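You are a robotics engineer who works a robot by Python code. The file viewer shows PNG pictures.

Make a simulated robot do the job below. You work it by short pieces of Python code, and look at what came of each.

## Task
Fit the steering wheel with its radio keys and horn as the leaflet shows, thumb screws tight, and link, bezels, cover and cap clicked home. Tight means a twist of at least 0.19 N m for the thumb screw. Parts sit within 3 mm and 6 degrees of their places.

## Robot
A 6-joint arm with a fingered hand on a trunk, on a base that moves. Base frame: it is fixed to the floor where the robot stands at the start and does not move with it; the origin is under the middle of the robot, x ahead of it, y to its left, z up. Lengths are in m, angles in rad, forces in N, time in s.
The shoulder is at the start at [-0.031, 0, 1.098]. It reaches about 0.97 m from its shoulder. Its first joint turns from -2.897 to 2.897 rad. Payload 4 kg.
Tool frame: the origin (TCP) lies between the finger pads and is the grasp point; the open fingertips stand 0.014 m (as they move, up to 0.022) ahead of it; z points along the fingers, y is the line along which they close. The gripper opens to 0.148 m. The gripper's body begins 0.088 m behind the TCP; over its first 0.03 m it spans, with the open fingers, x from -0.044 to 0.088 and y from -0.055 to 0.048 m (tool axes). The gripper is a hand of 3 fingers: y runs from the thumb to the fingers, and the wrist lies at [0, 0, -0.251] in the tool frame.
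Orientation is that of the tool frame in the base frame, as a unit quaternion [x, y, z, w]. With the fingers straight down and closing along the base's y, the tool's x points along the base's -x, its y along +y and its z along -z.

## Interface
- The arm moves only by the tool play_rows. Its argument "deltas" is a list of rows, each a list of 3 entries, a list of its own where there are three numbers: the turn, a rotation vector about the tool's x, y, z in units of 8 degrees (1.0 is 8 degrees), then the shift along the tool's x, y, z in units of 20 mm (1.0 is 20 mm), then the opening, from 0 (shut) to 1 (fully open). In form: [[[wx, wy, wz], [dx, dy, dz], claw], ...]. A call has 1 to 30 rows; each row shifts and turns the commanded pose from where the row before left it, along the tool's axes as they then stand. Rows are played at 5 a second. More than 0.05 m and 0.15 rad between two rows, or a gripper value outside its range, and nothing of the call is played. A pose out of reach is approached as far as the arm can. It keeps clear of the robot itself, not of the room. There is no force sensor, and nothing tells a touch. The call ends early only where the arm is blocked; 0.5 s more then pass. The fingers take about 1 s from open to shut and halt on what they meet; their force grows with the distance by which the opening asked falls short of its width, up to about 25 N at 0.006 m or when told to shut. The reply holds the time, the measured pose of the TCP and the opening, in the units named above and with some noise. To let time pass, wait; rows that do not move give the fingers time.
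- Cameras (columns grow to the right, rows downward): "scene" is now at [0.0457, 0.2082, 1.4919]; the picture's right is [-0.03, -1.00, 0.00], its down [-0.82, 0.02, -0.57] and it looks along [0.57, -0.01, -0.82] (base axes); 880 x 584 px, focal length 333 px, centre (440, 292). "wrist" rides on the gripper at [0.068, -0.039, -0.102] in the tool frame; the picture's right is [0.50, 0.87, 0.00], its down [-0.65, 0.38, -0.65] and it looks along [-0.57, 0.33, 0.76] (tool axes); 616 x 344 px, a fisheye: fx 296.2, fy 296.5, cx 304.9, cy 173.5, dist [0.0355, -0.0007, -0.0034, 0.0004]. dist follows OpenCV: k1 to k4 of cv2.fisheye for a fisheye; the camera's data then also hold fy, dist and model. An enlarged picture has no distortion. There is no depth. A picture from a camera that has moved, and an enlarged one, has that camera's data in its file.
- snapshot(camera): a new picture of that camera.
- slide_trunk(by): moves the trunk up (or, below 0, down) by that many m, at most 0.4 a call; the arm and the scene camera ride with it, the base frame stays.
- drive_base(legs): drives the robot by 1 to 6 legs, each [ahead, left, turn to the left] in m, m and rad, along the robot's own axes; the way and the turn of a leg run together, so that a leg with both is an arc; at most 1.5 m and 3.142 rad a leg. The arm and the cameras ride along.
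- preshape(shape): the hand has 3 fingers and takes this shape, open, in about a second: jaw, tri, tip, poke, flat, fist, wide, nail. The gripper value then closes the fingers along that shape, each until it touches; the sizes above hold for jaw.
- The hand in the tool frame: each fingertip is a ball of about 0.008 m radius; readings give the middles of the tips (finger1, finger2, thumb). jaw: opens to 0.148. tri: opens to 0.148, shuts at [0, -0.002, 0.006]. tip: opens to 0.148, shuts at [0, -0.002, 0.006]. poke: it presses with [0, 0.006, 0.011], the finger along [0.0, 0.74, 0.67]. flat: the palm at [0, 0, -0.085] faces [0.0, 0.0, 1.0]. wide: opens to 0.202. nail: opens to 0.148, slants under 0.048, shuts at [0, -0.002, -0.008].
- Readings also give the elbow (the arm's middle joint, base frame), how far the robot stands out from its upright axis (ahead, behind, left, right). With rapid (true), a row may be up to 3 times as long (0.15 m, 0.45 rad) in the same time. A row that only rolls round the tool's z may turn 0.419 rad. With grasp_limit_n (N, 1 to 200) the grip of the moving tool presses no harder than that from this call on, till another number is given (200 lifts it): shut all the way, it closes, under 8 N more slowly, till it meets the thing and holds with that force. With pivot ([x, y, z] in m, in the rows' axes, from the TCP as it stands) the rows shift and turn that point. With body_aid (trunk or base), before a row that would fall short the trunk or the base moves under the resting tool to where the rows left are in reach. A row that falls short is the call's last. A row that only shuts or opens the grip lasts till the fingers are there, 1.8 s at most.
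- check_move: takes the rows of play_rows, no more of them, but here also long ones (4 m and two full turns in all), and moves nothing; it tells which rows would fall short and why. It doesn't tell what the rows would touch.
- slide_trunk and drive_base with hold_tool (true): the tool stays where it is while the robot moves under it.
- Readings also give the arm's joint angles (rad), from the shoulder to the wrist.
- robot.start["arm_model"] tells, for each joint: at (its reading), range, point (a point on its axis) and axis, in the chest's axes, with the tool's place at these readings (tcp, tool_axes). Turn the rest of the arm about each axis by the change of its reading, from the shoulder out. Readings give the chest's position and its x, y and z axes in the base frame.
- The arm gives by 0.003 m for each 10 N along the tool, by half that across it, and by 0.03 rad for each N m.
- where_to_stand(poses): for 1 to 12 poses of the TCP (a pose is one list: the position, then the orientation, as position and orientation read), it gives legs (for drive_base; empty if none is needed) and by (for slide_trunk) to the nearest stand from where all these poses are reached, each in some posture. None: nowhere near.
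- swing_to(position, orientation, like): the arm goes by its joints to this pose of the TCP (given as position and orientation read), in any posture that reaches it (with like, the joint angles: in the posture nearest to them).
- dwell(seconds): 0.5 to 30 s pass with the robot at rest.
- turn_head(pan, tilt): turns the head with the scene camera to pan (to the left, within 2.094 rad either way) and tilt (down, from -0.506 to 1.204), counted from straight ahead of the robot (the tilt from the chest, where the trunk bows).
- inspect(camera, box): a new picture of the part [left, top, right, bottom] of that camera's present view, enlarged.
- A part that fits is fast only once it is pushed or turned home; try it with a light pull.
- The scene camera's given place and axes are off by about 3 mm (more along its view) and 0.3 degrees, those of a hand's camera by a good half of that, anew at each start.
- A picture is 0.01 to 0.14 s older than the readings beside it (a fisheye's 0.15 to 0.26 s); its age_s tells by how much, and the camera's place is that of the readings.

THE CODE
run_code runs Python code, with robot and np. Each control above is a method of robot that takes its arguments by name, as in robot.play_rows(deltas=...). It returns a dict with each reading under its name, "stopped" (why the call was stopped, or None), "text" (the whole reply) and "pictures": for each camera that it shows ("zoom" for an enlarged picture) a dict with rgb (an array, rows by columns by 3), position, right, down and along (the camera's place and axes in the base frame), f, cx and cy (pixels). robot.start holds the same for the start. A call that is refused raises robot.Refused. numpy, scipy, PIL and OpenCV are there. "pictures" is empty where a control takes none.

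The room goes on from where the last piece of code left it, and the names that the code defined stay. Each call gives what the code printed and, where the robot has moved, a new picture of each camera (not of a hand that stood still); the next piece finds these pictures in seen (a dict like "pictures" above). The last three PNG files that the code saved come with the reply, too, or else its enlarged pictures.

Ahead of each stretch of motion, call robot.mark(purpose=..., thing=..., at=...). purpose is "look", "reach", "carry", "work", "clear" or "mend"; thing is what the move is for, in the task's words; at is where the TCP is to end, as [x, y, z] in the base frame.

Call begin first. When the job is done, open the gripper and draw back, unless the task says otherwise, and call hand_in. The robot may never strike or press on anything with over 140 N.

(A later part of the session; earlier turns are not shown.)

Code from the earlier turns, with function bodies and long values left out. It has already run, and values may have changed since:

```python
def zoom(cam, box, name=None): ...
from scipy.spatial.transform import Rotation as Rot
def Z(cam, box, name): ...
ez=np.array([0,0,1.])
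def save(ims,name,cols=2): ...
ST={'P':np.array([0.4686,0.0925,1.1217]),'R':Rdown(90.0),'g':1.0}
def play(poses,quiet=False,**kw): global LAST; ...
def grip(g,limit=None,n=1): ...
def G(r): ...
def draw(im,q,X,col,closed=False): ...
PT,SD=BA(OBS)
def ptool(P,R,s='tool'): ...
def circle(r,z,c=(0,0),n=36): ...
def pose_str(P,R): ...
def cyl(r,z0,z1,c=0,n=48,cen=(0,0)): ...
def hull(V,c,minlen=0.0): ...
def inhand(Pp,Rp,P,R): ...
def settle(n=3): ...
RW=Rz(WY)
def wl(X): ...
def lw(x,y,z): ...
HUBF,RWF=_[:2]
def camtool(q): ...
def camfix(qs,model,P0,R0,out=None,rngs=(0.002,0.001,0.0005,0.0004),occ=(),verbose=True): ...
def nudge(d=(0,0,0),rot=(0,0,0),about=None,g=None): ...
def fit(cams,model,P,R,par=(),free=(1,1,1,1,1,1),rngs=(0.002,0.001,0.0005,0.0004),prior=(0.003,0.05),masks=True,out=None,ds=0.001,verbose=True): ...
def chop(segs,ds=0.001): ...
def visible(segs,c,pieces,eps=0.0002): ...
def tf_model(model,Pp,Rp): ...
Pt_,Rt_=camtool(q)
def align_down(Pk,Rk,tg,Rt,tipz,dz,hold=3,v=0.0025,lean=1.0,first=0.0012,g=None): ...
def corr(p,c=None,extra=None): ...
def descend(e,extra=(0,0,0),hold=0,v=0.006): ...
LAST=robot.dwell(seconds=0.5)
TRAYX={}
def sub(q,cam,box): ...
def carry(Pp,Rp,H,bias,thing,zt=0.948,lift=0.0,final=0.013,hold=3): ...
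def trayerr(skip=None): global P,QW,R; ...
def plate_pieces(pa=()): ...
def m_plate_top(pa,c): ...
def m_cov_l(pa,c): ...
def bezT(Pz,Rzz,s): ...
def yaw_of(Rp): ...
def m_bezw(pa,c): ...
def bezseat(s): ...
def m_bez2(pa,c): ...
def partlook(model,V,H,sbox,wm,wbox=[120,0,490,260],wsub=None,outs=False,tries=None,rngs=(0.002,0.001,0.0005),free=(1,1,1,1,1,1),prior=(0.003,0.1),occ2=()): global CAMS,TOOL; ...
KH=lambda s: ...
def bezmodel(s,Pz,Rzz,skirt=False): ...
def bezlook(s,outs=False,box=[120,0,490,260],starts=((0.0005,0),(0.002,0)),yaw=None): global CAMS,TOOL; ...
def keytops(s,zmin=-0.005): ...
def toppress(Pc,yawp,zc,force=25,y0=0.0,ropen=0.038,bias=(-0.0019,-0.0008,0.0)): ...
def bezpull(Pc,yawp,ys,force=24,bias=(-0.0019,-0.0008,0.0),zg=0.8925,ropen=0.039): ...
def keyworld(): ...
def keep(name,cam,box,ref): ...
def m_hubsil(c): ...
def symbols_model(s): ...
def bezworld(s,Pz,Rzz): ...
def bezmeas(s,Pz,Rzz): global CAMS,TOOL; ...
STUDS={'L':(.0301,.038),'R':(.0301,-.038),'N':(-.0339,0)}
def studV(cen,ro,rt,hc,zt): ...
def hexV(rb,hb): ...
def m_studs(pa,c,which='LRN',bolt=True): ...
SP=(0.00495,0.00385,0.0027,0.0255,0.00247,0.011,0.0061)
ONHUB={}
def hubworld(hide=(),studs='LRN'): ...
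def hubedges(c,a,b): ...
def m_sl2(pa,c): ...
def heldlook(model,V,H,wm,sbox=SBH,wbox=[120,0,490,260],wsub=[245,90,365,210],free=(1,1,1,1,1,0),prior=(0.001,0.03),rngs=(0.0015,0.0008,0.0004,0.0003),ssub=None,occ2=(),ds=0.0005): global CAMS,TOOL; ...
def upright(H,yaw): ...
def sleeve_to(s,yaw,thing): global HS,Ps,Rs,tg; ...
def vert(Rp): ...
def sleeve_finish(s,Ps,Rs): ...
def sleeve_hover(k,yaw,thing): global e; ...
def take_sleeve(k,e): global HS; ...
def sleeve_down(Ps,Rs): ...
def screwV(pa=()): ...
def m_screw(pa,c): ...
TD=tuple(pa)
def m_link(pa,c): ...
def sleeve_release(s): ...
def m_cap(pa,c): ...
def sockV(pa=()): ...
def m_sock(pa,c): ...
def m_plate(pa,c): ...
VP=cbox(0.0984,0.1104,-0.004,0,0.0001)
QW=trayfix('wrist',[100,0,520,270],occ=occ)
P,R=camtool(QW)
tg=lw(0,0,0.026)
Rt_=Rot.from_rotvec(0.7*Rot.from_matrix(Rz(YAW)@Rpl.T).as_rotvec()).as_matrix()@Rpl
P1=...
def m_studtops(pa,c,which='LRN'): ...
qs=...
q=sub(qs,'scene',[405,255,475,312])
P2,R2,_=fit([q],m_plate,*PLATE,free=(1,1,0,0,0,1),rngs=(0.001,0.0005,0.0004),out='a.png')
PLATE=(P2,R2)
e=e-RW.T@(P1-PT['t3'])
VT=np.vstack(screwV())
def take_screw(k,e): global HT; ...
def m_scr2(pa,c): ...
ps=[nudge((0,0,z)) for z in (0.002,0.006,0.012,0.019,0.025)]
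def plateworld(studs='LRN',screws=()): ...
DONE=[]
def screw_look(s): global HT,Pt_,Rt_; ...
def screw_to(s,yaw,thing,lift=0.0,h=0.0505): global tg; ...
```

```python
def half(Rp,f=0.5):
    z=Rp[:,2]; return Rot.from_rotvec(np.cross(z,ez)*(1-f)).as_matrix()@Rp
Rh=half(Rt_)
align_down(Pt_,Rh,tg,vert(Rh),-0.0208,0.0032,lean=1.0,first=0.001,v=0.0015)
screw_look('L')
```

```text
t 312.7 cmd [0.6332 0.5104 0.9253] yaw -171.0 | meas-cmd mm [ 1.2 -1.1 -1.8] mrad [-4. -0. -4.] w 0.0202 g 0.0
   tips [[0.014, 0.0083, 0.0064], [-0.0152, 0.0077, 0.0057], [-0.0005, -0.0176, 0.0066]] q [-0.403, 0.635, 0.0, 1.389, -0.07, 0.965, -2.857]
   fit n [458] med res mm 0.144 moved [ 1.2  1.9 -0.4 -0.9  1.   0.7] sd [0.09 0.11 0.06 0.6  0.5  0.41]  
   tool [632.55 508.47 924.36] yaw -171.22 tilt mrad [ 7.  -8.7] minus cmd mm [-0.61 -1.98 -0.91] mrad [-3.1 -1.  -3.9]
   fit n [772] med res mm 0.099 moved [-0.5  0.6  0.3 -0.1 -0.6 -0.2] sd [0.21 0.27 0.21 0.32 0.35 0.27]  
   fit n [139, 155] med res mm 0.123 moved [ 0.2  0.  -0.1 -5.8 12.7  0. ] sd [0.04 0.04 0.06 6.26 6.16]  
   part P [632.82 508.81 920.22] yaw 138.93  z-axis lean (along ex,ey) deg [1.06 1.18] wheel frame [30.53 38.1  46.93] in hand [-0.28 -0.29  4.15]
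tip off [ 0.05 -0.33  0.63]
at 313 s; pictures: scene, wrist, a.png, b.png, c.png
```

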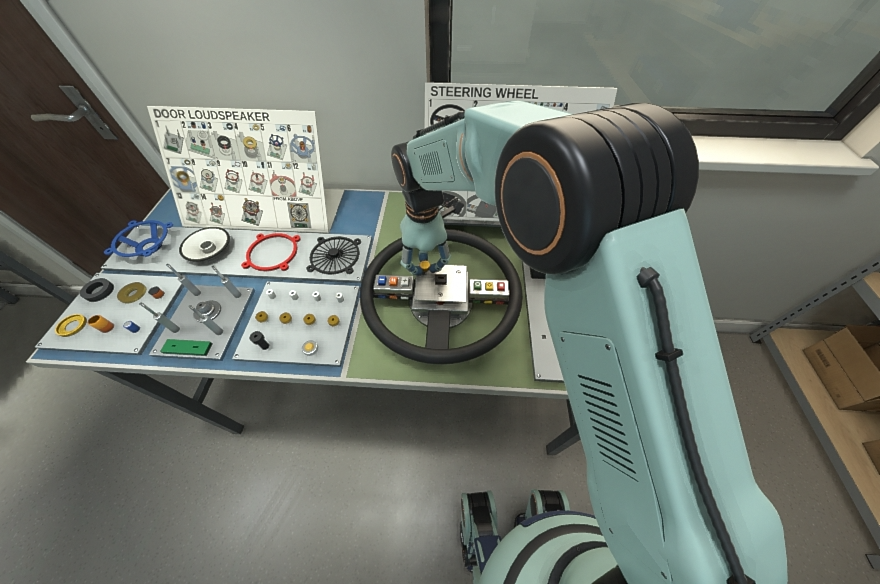

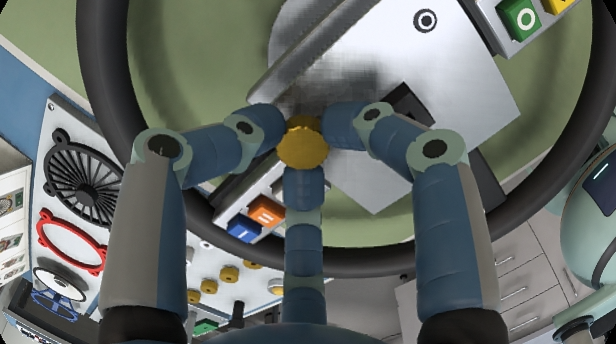

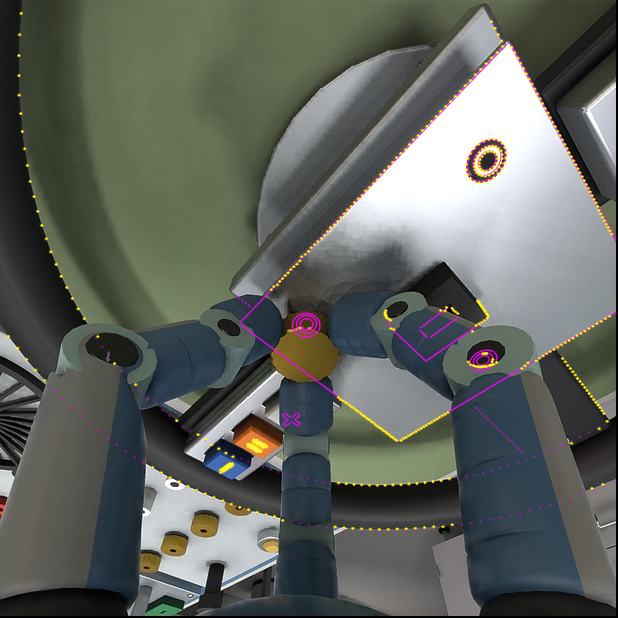

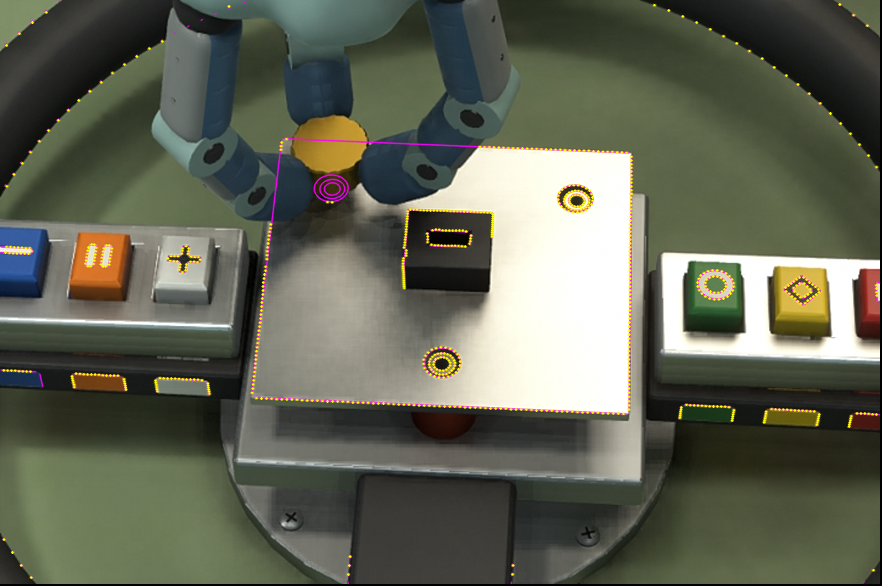

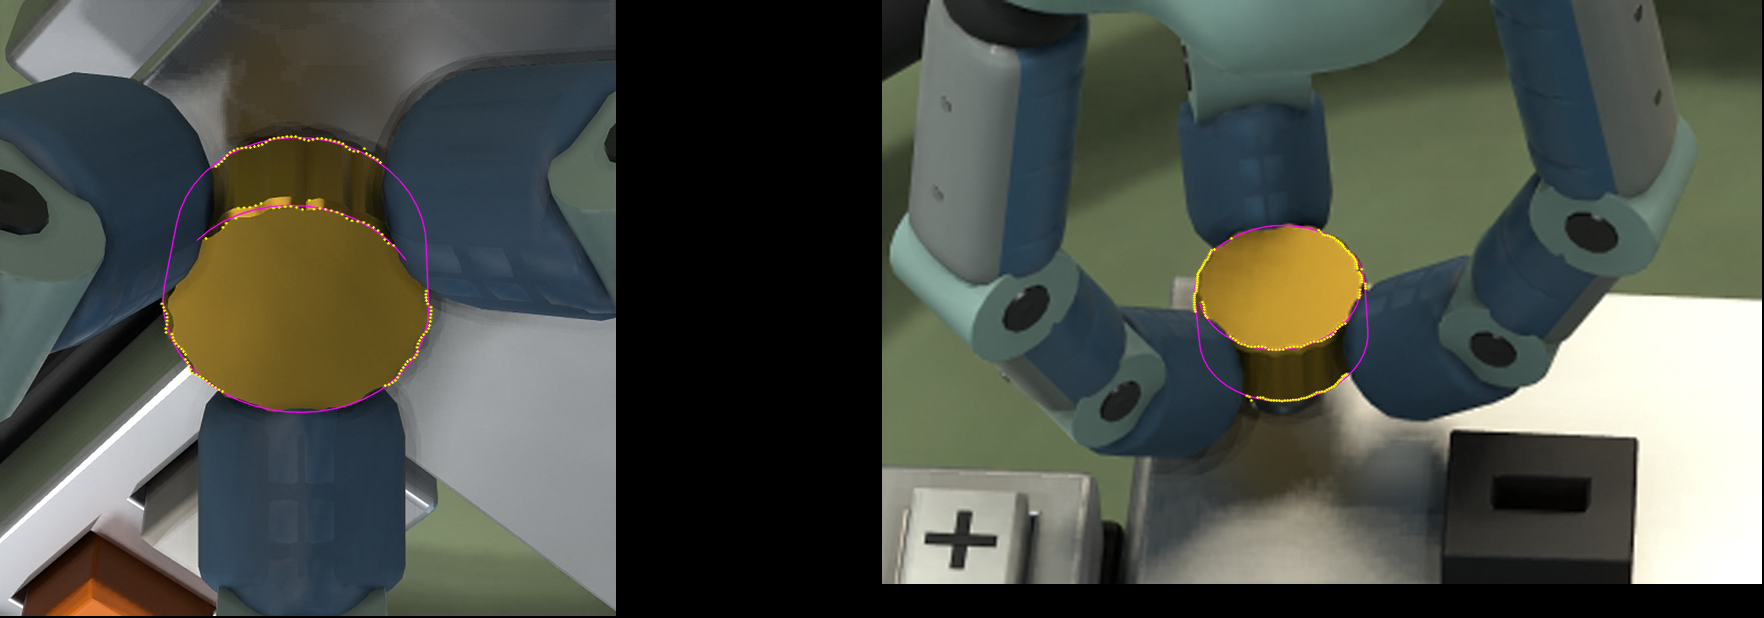

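```python
ps=[nudge((-0.0002,0.0001,-z)) for z in (0.001,0.0022,0.0035)]
play(ps+[ps[-1]]*3)
screw_look('L')
```

```text
t 314.0 cmd [0.633  0.5106 0.9218] yaw -171.0 | meas-cmd mm [ 0.3 -0.9 -0.6] mrad [-4. -0. -4.] w 0.0201 g 0.0
   tips [[0.014, 0.0083, 0.0064], [-0.0152, 0.0077, 0.0057], [-0.0005, -0.0176, 0.0066]] q [-0.403, 0.637, 0.0, 1.395, -0.07, 0.958, -2.857]
   fit n [449] med res mm 0.127 moved [ 0.2  1.2  1.2 -0.3  0.9  2.5] sd [0.08 0.1  0.06 0.59 0.49 0.39]  
   tool [631.83 508.42 922.04] yaw -171.24 tilt mrad [ 7.6 -9.7] minus cmd mm [-1.13 -2.14  0.27] mrad [-2.4 -2.1 -4.1]
   fit n [774] med res mm 0.098 moved [-0.5  0.6  0.3 -0.1 -0.5 -0.2] sd [0.21 0.27 0.21 0.32 0.34 0.27]  
   fit n [135, 159] med res mm 0.129 moved [ 0.2 -0.1  0.3  0.1  6.5  0. ] sd [0.04 0.04 0.06 6.42 6.45]  
   part P [632.3  508.65 918.15] yaw 138.92  z-axis lean (along ex,ey) deg [1.38 1.17] wheel frame [30.03 37.89 44.85] in hand [-0.13 -0.46  3.9 ]
tip off [-0.57 -0.53 -1.44]
at 314 s; pictures: scene, wrist, a.png, b.png, c.png
```

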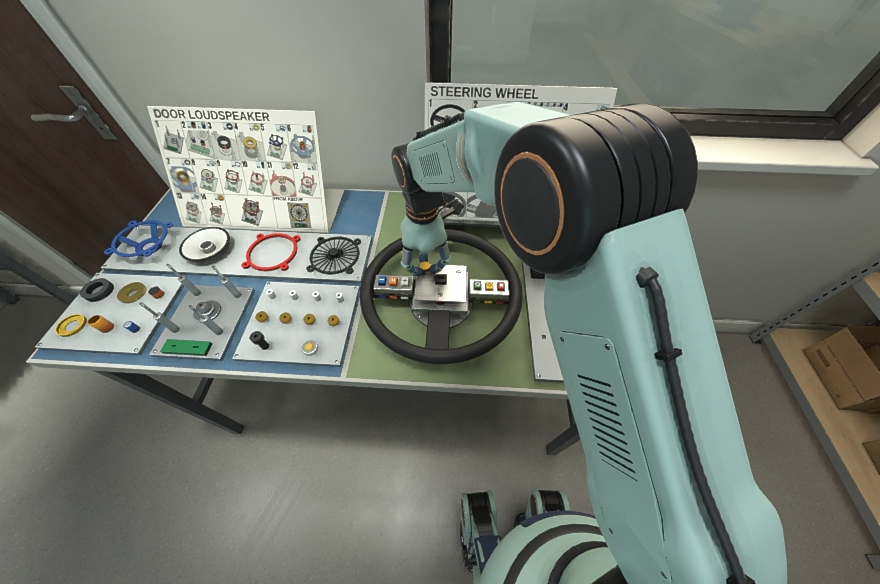

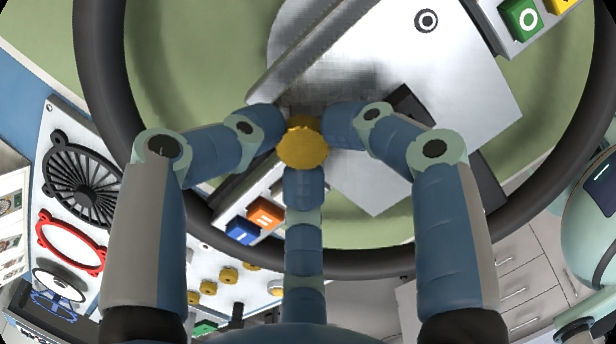

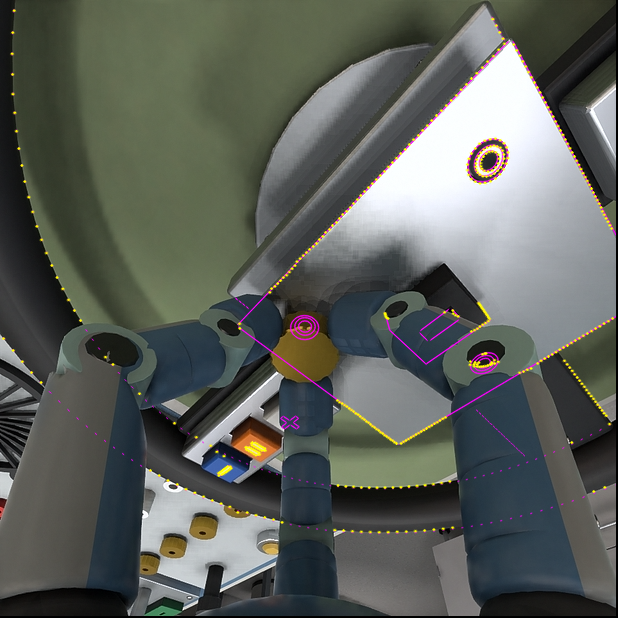

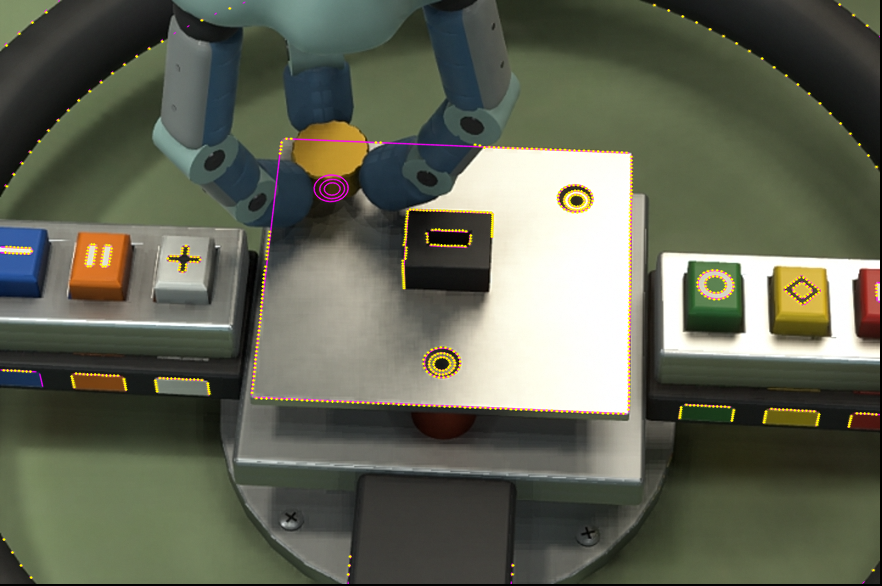

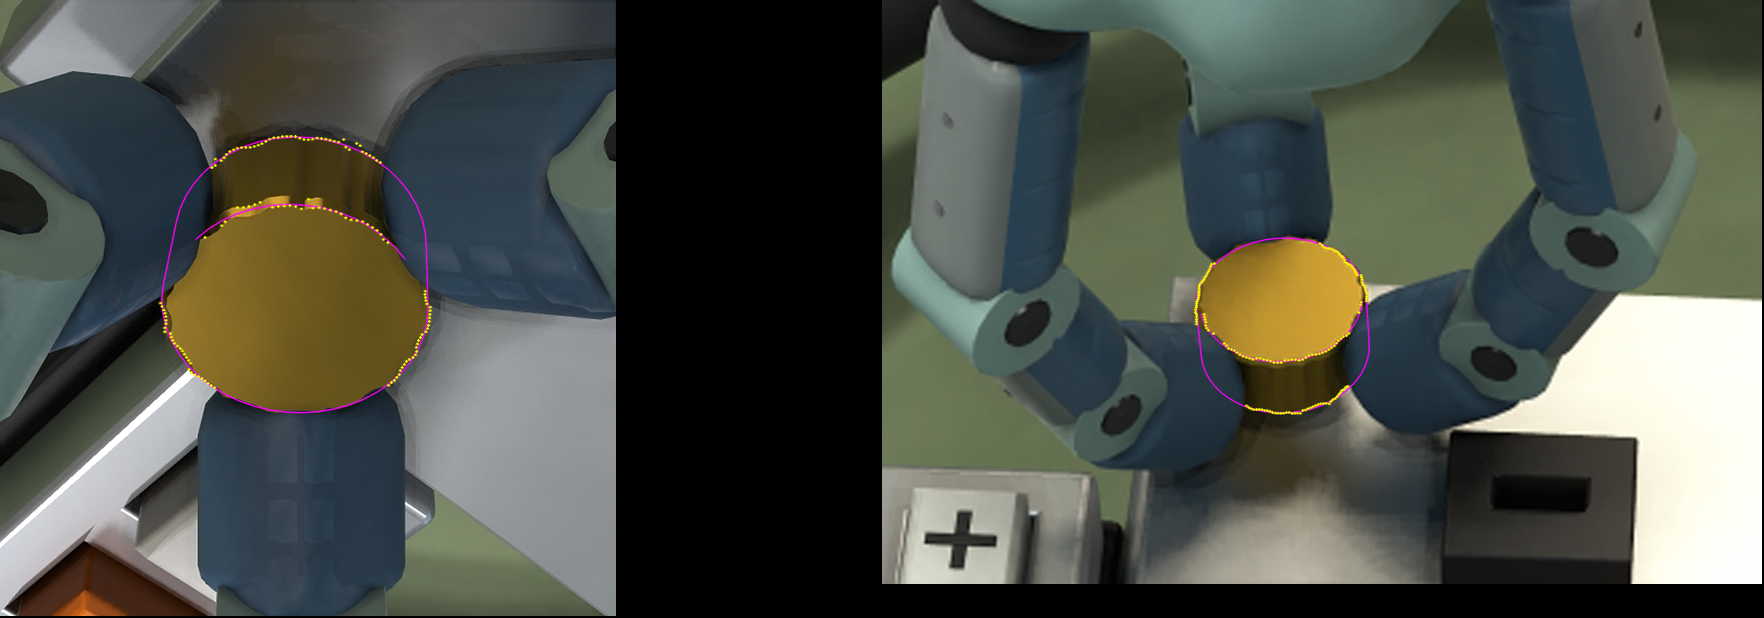

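```python
def roll(deg,dz=0.0,step=15.0,hold=3,g=None,ramp=True,**kw):
    """clockwise (deg>0) roll about the tool's z, sinking dz"""
    n=int(np.ceil(abs(deg)/step)); w=np.ones(n)
    if ramp and n>=3: w=np.r_[0.5,np.ones(n-1),0.5]
    u=np.cumsum(w)/w.sum(); g=ST['g'] if g is None else g
    ps=[(ST['P']+ST['R'][:,2]*dz*x,ST['R']@Rot.from_rotvec([0,0,np.radians(deg)*x]).as_matrix(),g) for x in u]
    return play(ps+[ps[-1]]*hold,**kw)
def tang(r=None):
    t=np.array((r or LAST)['fingertips']); a=np.radians([30,150,270]); 
    return ((-np.sin(a)*t[:,0]+np.cos(a)*t[:,1])*1e3).round(1),((np.cos(a)*t[:,0]+np.sin(a)*t[:,1])*1e3).round(1)
robot.mark(purpose='work',thing='first thumb screw',at=(ST['P']-[0,0,0.002]).tolist())
try: roll(90,0.0005)
except robot.Refused as ex_: print('refused',ex_); roll(90,0.0)
print(tang()); screw_look('L')
```

```text
t 316.3 cmd [0.633  0.5106 0.9213] yaw 99.0 | meas-cmd mm [ 0.3 -0.5 -0.6] mrad [ 0.  2. -5.] w 0.0204 g 0.0
   tips [[0.0152, 0.0091, 0.0056], [-0.0165, 0.0077, 0.0061], [0.0002, -0.0179, 0.0057]] q [-0.403, 0.637, 0.0, 1.395, -0.066, 0.956, -1.288]
(array([0.3, 1.6, 0.2]), array([17.7, 18.1, 17.9]))
   fit n [444] med res mm 0.176 moved [ 1.8  1.  -0.3 -1.1  0.3 -1.4] sd [0.09 0.1  0.05 0.71 0.6  0.51]  
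   tool [631.41 508.31 921.46] yaw 98.75 tilt mrad [ 9.7 -8.2] minus cmd mm [-1.56 -2.26  0.2 ] mrad [-0.3 -0.6 -4.4]
   fit n [779] med res mm 0.105 moved [-0.4  0.6  0.4 -0.1 -0.5 -0.2] sd [0.21 0.27 0.21 0.32 0.35 0.27]  
   fit n [140, 139] med res mm 0.120 moved [  0.7   0.7   0.3 -28.2   3.1   0. ] sd [0.09 0.06 0.13 6.87 4.83]  
   part P [632.3  508.64 917.91] yaw 48.90  z-axis lean (along ex,ey) deg [ 1.27 -0.86] wheel frame [30.02 37.88 44.62] in hand [-0.9   0.16  3.57]
tip off [-0.54  0.2  -1.68]
at 316 s; pictures: scene, wrist, a.png, b.png, c.png
```

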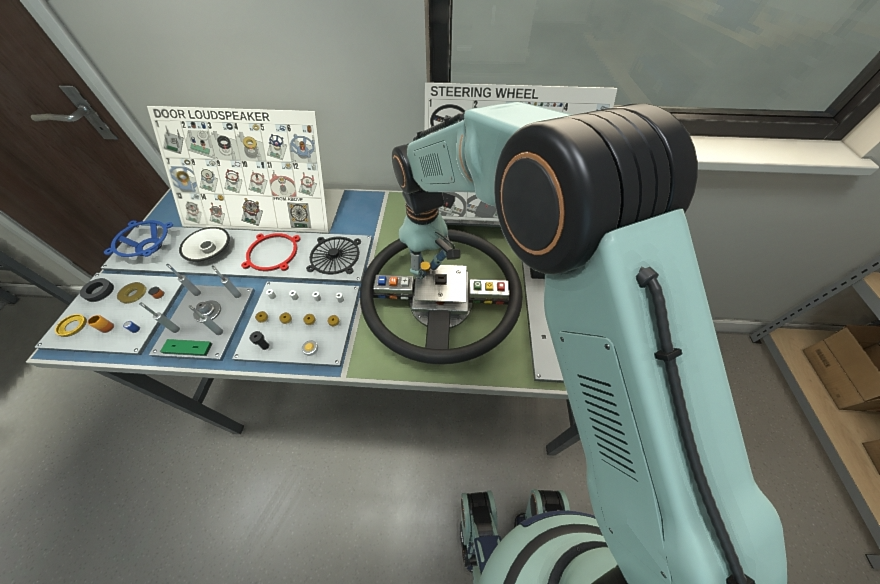

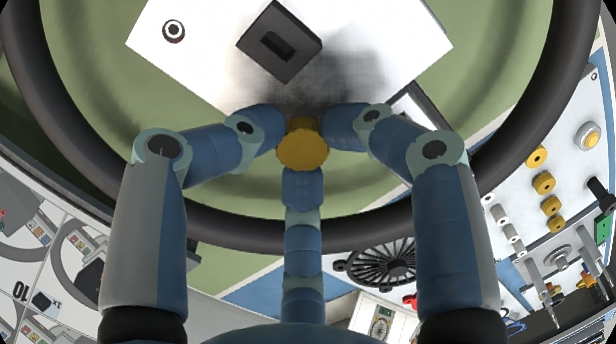

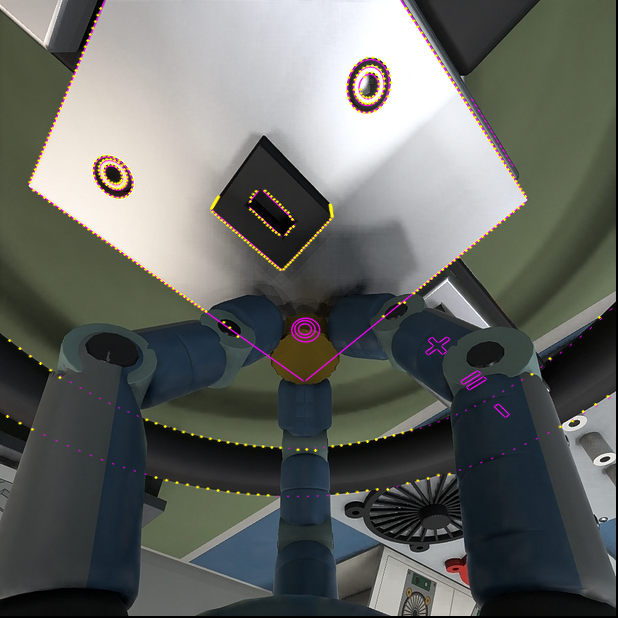

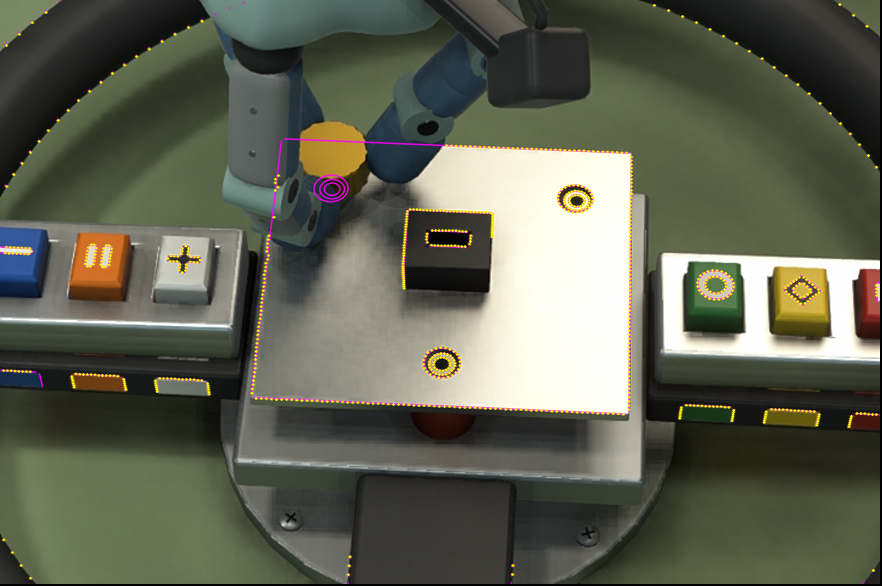

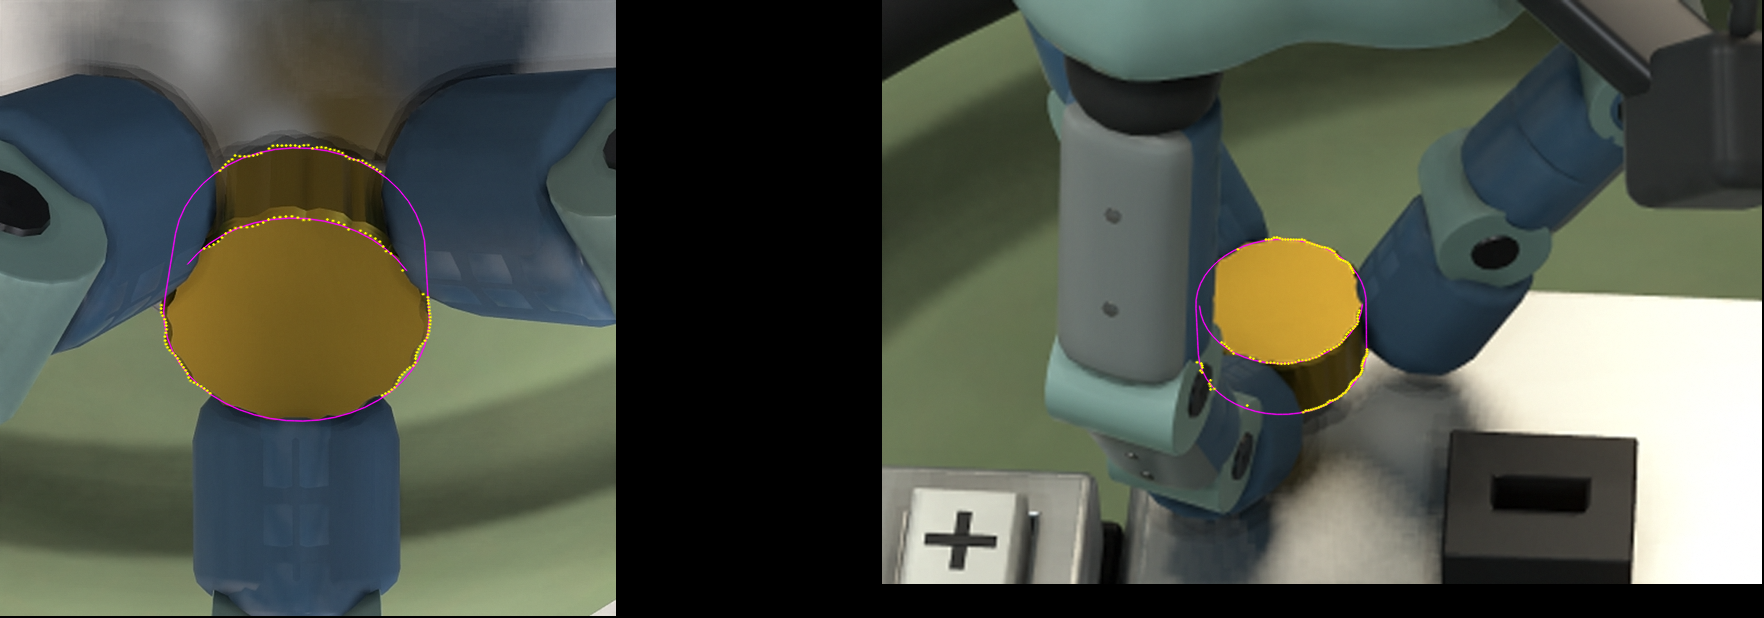

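```python
def roll(deg,dz=0.0,step=15.0,hold=3,g=None,ramp=True,shift=(0,0,0),**kw):
    n=int(np.ceil(abs(deg)/step)); w=np.ones(n)
    if ramp and n>=3: w=np.r_[0.5,np.ones(n-1),0.5]
    u=np.cumsum(w)/w.sum(); g=ST['g'] if g is None else g
    ps=[(ST['P']+ST['R'][:,2]*dz*x+np.array(shift)*min(1,3*x),ST['R']@Rot.from_rotvec([0,0,np.radians(deg)*x]).as_matrix(),g) for x in u]
    return play(ps+[ps[-1]]*hold,**kw)
roll(236,0.0006,step=18,shift=(0.0005,0.0003,0))
print(tang()); screw_look('L')
```

```text
t 320.0 cmd [0.6335 0.5109 0.9207] yaw -137.0 | meas-cmd mm [ 0.3 -1.   0.1] mrad [ 1. -2. -3.] w 0.0207 g 0.0
   tips [[0.0152, 0.0091, 0.0056], [-0.015, 0.0078, 0.0054], [0.0002, -0.0179, 0.0057]] q [-0.401, 0.639, 0.0, 1.395, -0.066, 0.956, 2.831]
(array([0.3, 0.7, 0.2]), array([17.7, 16.9, 17.9]))
   fit n [530] med res mm 0.142 moved [-0.3  0.2 -0.7 -2.7 -0.8  0.6] sd [0.08 0.13 0.06 0.59 0.51 0.42]  
   tool [632.55 508.72 921.18] yaw -137.20 tilt mrad [11.4 -6.7] minus cmd mm [-0.92 -2.15  0.51] mrad [ 1.4  0.9 -3.5]
   fit n [775] med res mm 0.097 moved [-0.4  0.7  0.3 -0.1 -0.5 -0.2] sd [0.21 0.27 0.21 0.32 0.34 0.27]  
   fit n [148, 133] med res mm 0.113 moved [ 0.6 -0.5 -0.4  1.1 14.1  0. ] sd [0.03 0.04 0.05 6.86 4.89]  
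   part P [632.49 508.81 917.26] yaw 172.94  z-axis lean (along ex,ey) deg [-0.25  0.88] wheel frame [30.2  38.07 43.97] in hand [-0.09  0.03  3.92]
tip off [ 0.19 -0.25 -2.33]
at 320 s; pictures: scene, wrist, a.png, b.png, c.png
```

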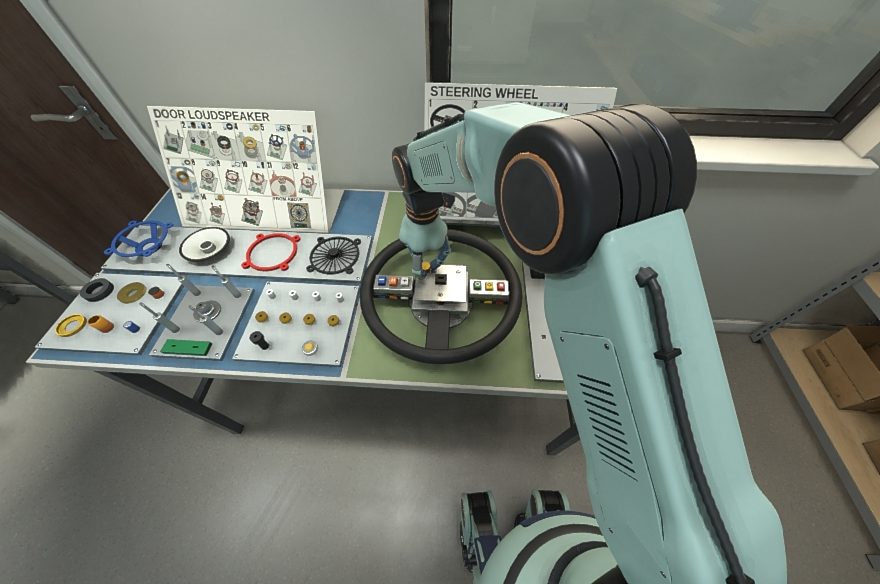

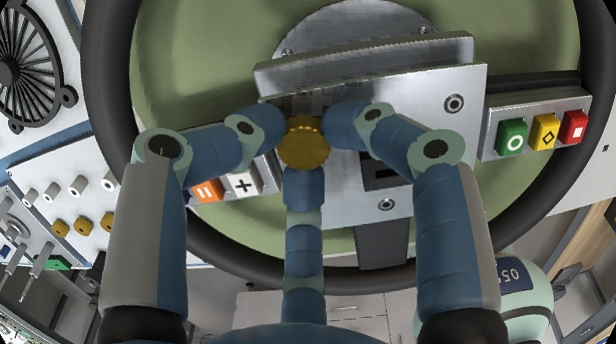

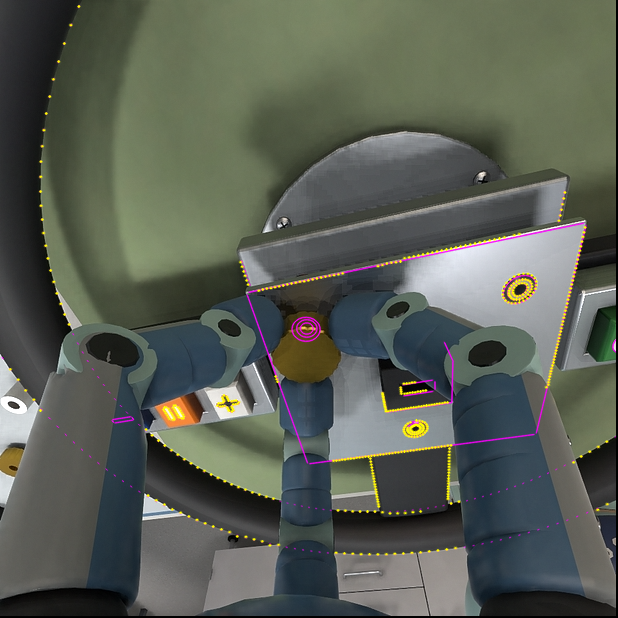

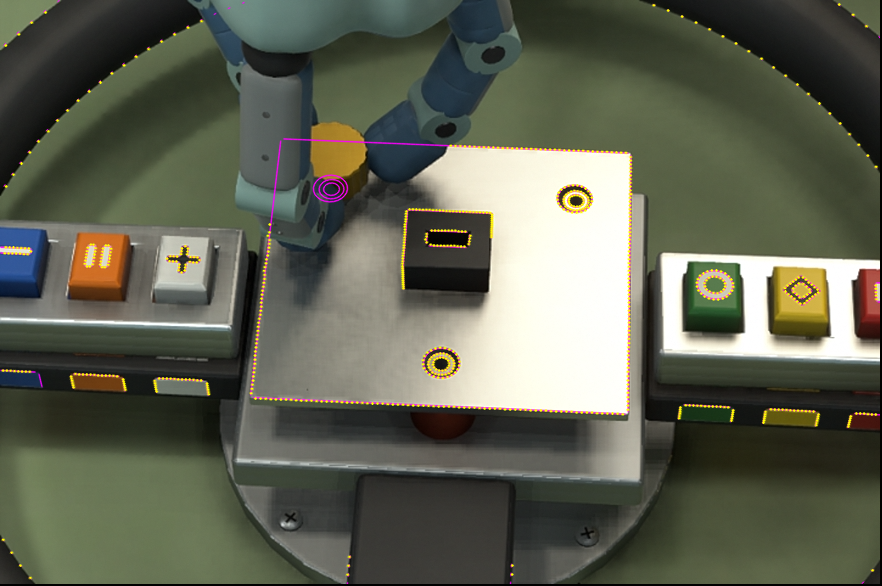

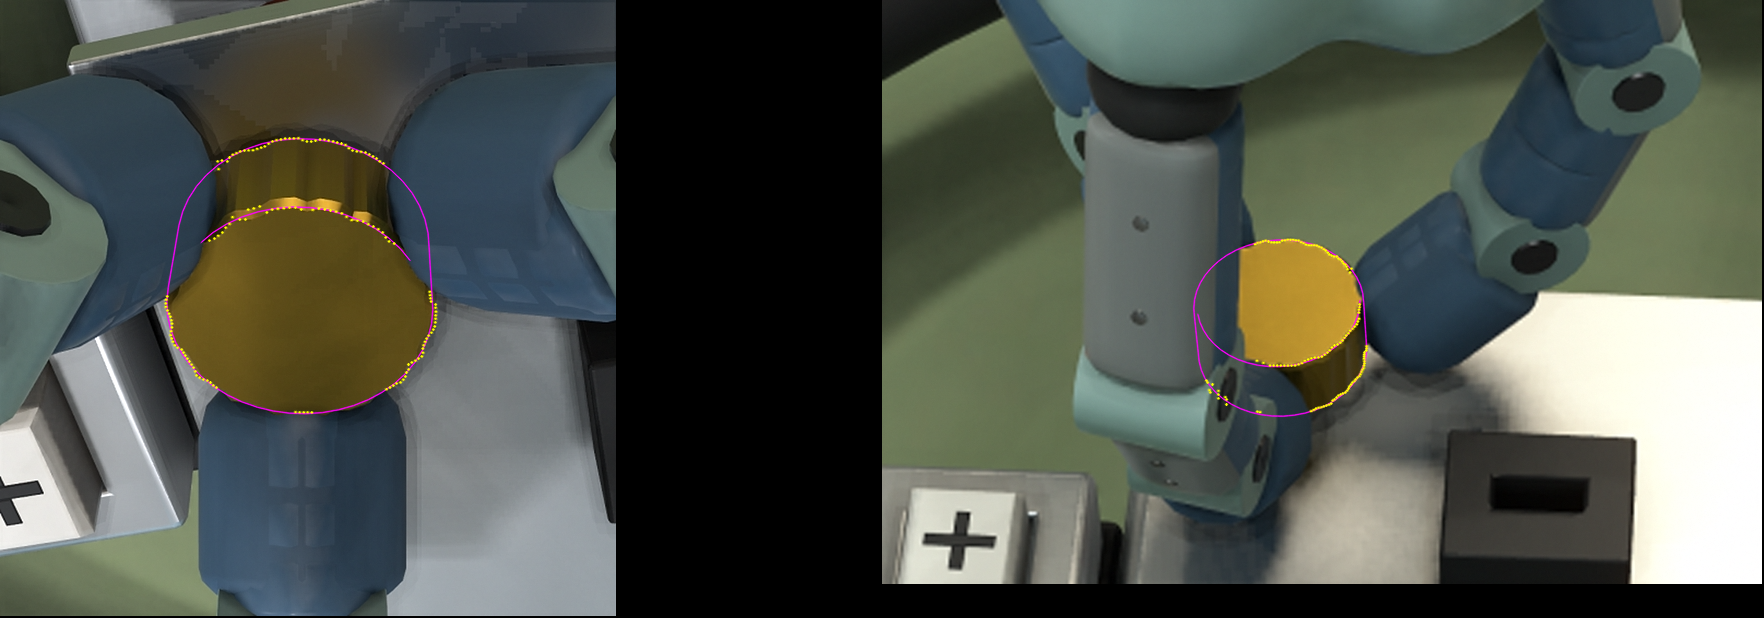

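```python
P,R=TOOL
def fingerV(a,rc,zc,rho,beta,L=0.016,rl=None):
    """distal link, tool frame"""
    rl=rho if rl is None else rl
    er=np.array([np.cos(a),np.sin(a),0]); et=np.array([-np.sin(a),np.cos(a),0]); ax=er*np.sin(beta)-ez*np.cos(beta); n=np.cross(et,ax); c=er*rc+ez*zc
    V=[]
    for ph in np.radians([0,15,30,45,60,75,90]):
        for t in np.arange(24)*np.pi/12: V.append(c-ax*rho*np.sin(ph)+np.cos(ph)*(rho*np.cos(t)*n+rl*np.sin(t)*et))
    for t in np.arange(24)*np.pi/12: V.append(c+ax*L+rho*np.cos(t)*n+rl*np.sin(t)*et)
    return np.array(V)
qs=CAMS[1]; qw=sub(CAMS[0],'wrist',[220,70,400,250]); qs2=sub(qs,'scene',[420,252,448,276])
ims=[]
for q in (qw,qs2):
    im=q['rgb'].copy()
    for a,r in zip(np.radians([30,150,270]),tang()[1]*1e-3):
        V=fingerV(a,r+0.0027,0.0077,0.01035,np.radians(35))@R.T+P
        for s in hull(V,q['position']): draw(im,q,np.array(s),(255,0,255))
    ims.append(im)
save(ims,'a.png',2)
```

```text
at 320 s; pictures: a.png
```

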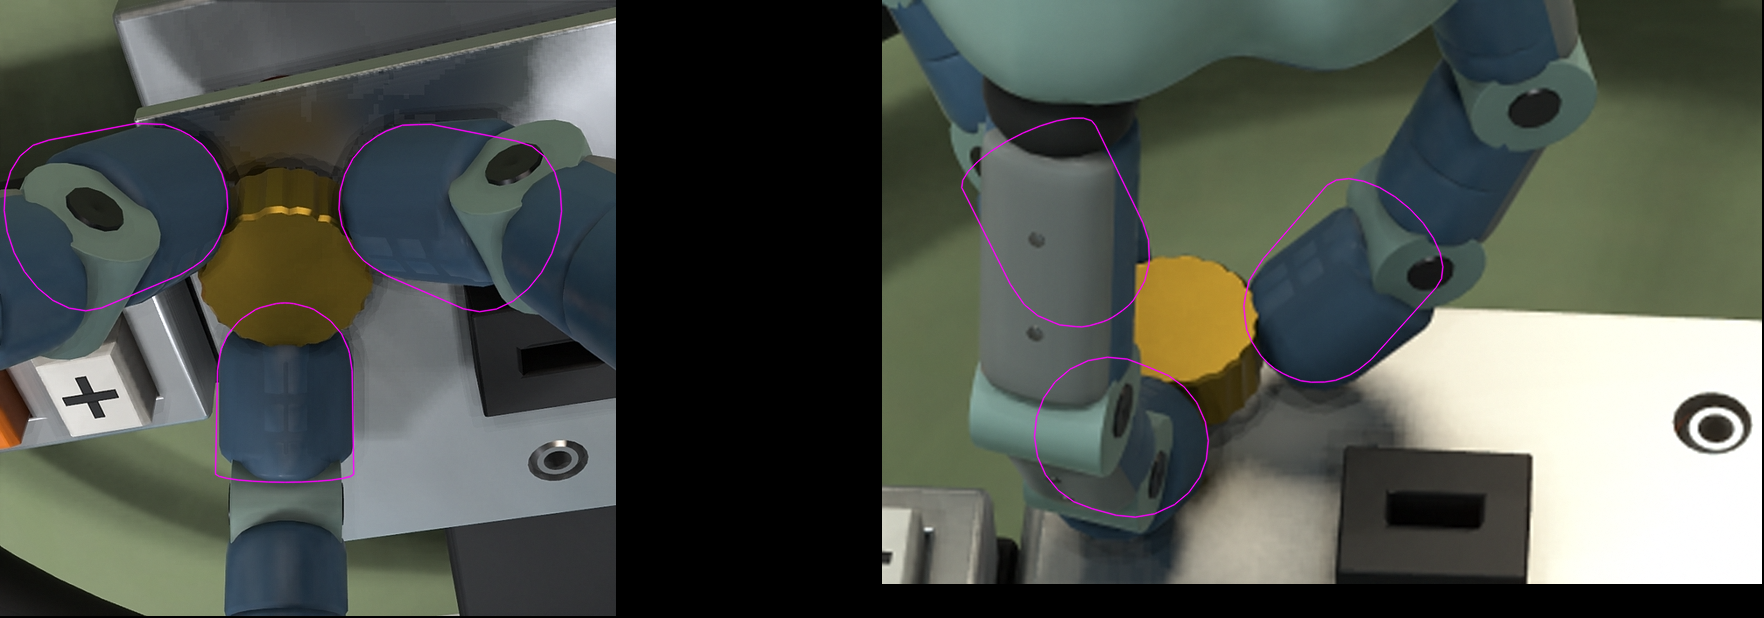

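```python
RR=tang()[1]*1e-3
def m_fing(which):
    def f(pa,c):
        dr,zc,rho,b,rl=pa; S=[]
        for i in which:
            a=np.radians([30,150,270])[i]; V=fingerV(a,RR[i]+dr,zc,rho,b*100,L=0.011,rl=rl)
            er=np.array([np.cos(a),np.sin(a),0]); ax=er*np.sin(b*100)-ez*np.cos(b*100); cc=er*(RR[i]+dr)+ez*zc
            for s in hull(V,c):
                t0,t1=(s[0]-cc)@ax,(s[1]-cc)@ax
                if min(t0,t1)<0.005: S.append(s)
        return S
    return f
def f_all(pa,c):
    if np.linalg.norm(c)<0.2: return m_fing((0,1,2))(pa,c)
    return m_fing((0,))(pa,c)
_,_,FP=fit([qw,qs2],f_all,P,R,par=(0.003,0.0072,0.0103,np.radians(46)/100,0.0102),free=(0,0,0,0,0,0),masks=False,rngs=(0.0012,0.0008,0.0005),out='a.png',ds=0.0005); print(np.degrees(FP[3]*100))
```

```text
fit n [276, 62] med res mm 0.168 moved [0. 0. 0. 0. 0. 0.] sd [0.07 0.07 0.07 0.11 0.05] par [ 2.82  7.84 10.39  8.74 10.39]
50.080278480024106
at 320 s; pictures: a.png
```

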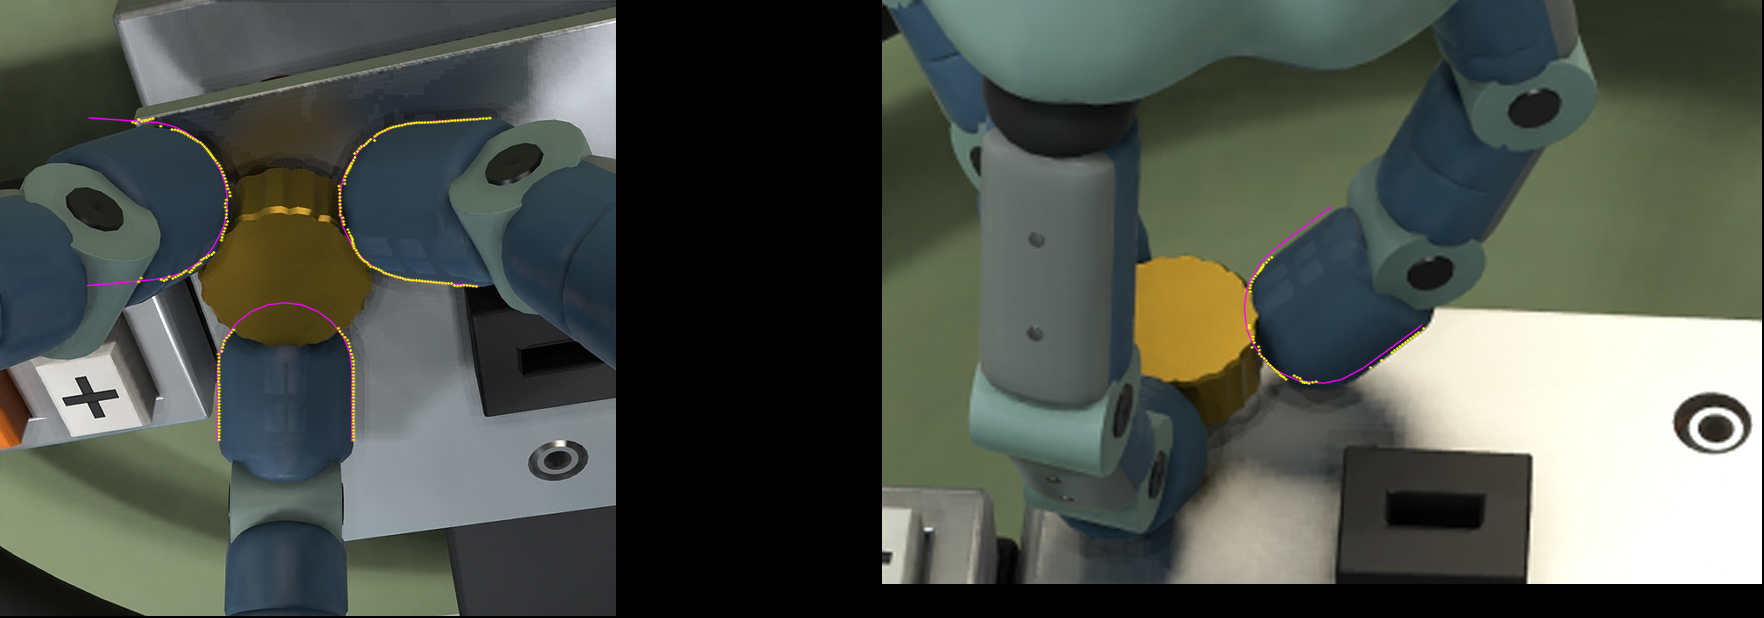

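```python
def rewind(deg,zup,zdown,ropen=0.022,limit=8,shift=(0,0,0),step=22.0):
    """open, rise zup, wind back deg, sink zdown, close"""
    g=G(ropen); P0,R0=ST['P'].copy(),ST['R'].copy(); sh=np.array(shift,float)
    play([(P0,R0,g)],quiet=True,grasp_limit_n=25)
    n=int(np.ceil(deg/step)); w=np.r_[0.3,0.7,np.ones(n-2),0.7,0.3]; u=np.cumsum(w)/w.sum(); ps=[(P0+ez*zup*0.55,R0,g)]
    for i,x in enumerate(u): ps.append((P0+ez*zup+sh*x,R0@Rot.from_rotvec([0,0,-np.radians(deg)*x]).as_matrix(),g))
    a=ps[-1]; ps+=[(a[0]-ez*zdown*x,a[1],g) for x in (0.55,1,1)]
    play(ps,quiet=True); grip(0,limit=limit); play(settle(2))
def headlook(s,outs=False):
    global Pt_,CAMS,TOOL
    wm=plateworld(screws=DONE); occ=[VT+Pt_]
    qw,=camfix([corr(zoom('wrist',[120,0,490,260]))],wm,HUBF,RWF,occ=occ,rngs=(0.003,0.002,0.001,0.0005,0.0004),verbose=False); P,R=camtool(qw); ptool(P,R)
    qs,=camfix([corr(zoom('scene',[385,245,495,325]))],wm,HUBF,RWF,occ=occ,rngs=(0.0015,0.0008,0.0004),verbose=False)
    CAMS=[sub(qw,'wrist',[245,90,365,210]),sub(qs,'scene',{'L':[410,250,445,280],'R':[443,252,478,282],'N':[423,274,458,304]}[s])]; TOOL=(P,R)
    Pt_,_,_=fit(CAMS,m_scr2,Pt_,np.eye(3),free=(1,1,1,0,0,0),rngs=(0.0012,0.0008,0.0005),prior=(0.001,0.02),ds=0.0005,out='c.png',verbose=False)
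    print('   head',(wl(Pt_)*1e3).round(2),'TCP',(wl(P)*1e3).round(2),'tang,rad',tang())
print(wl(TOOL[0])*1e3, wl(ST['P'])*1e3)
rewind(326,0.0098,0.0098-0.0040)
headlook('L')
```

```text
[30.2678 37.9857 47.8902] [30.9997 40.2056 47.3761]
t 326.6 cmd [0.6335 0.5109 0.9247] yaw -171.0 | meas-cmd mm [ 0.7  0.  -0.7] mrad [-1.  3. -7.] w 0.0209 g 0
   tips [[0.0148, 0.0089, 0.0053], [-0.0156, 0.009, 0.0055], [-0.0001, -0.0181, 0.0053]] q [-0.403, 0.637, 0.0, 1.386, -0.066, 0.969, -2.857]
t 327.1 cmd [0.6335 0.5109 0.9247] yaw -171.0 | meas-cmd mm [ 0.7  0.1 -0.7] mrad [-1.  3. -7.] w 0.0205 g 0
   tips [[0.0148, 0.0089, 0.0053], [-0.0146, 0.0074, 0.0068], [-0.0001, -0.0181, 0.0053]] q [-0.403, 0.637, 0.0, 1.386, -0.066, 0.969, -2.857]
   tool [632.29 508.86 924.23] yaw -171.37 tilt mrad [ 8.8 -6.5] minus cmd mm [-1.18 -2.01 -0.43] mrad [-1.2  1.1 -6.4]
   head [30.   37.92 44.21] TCP [29.99 38.1  50.94] tang,rad (array([ 0.3,  0.9, -0.1]), array([17.3, 16.3, 18.1]))
at 327 s; pictures: scene, wrist, c.png
```

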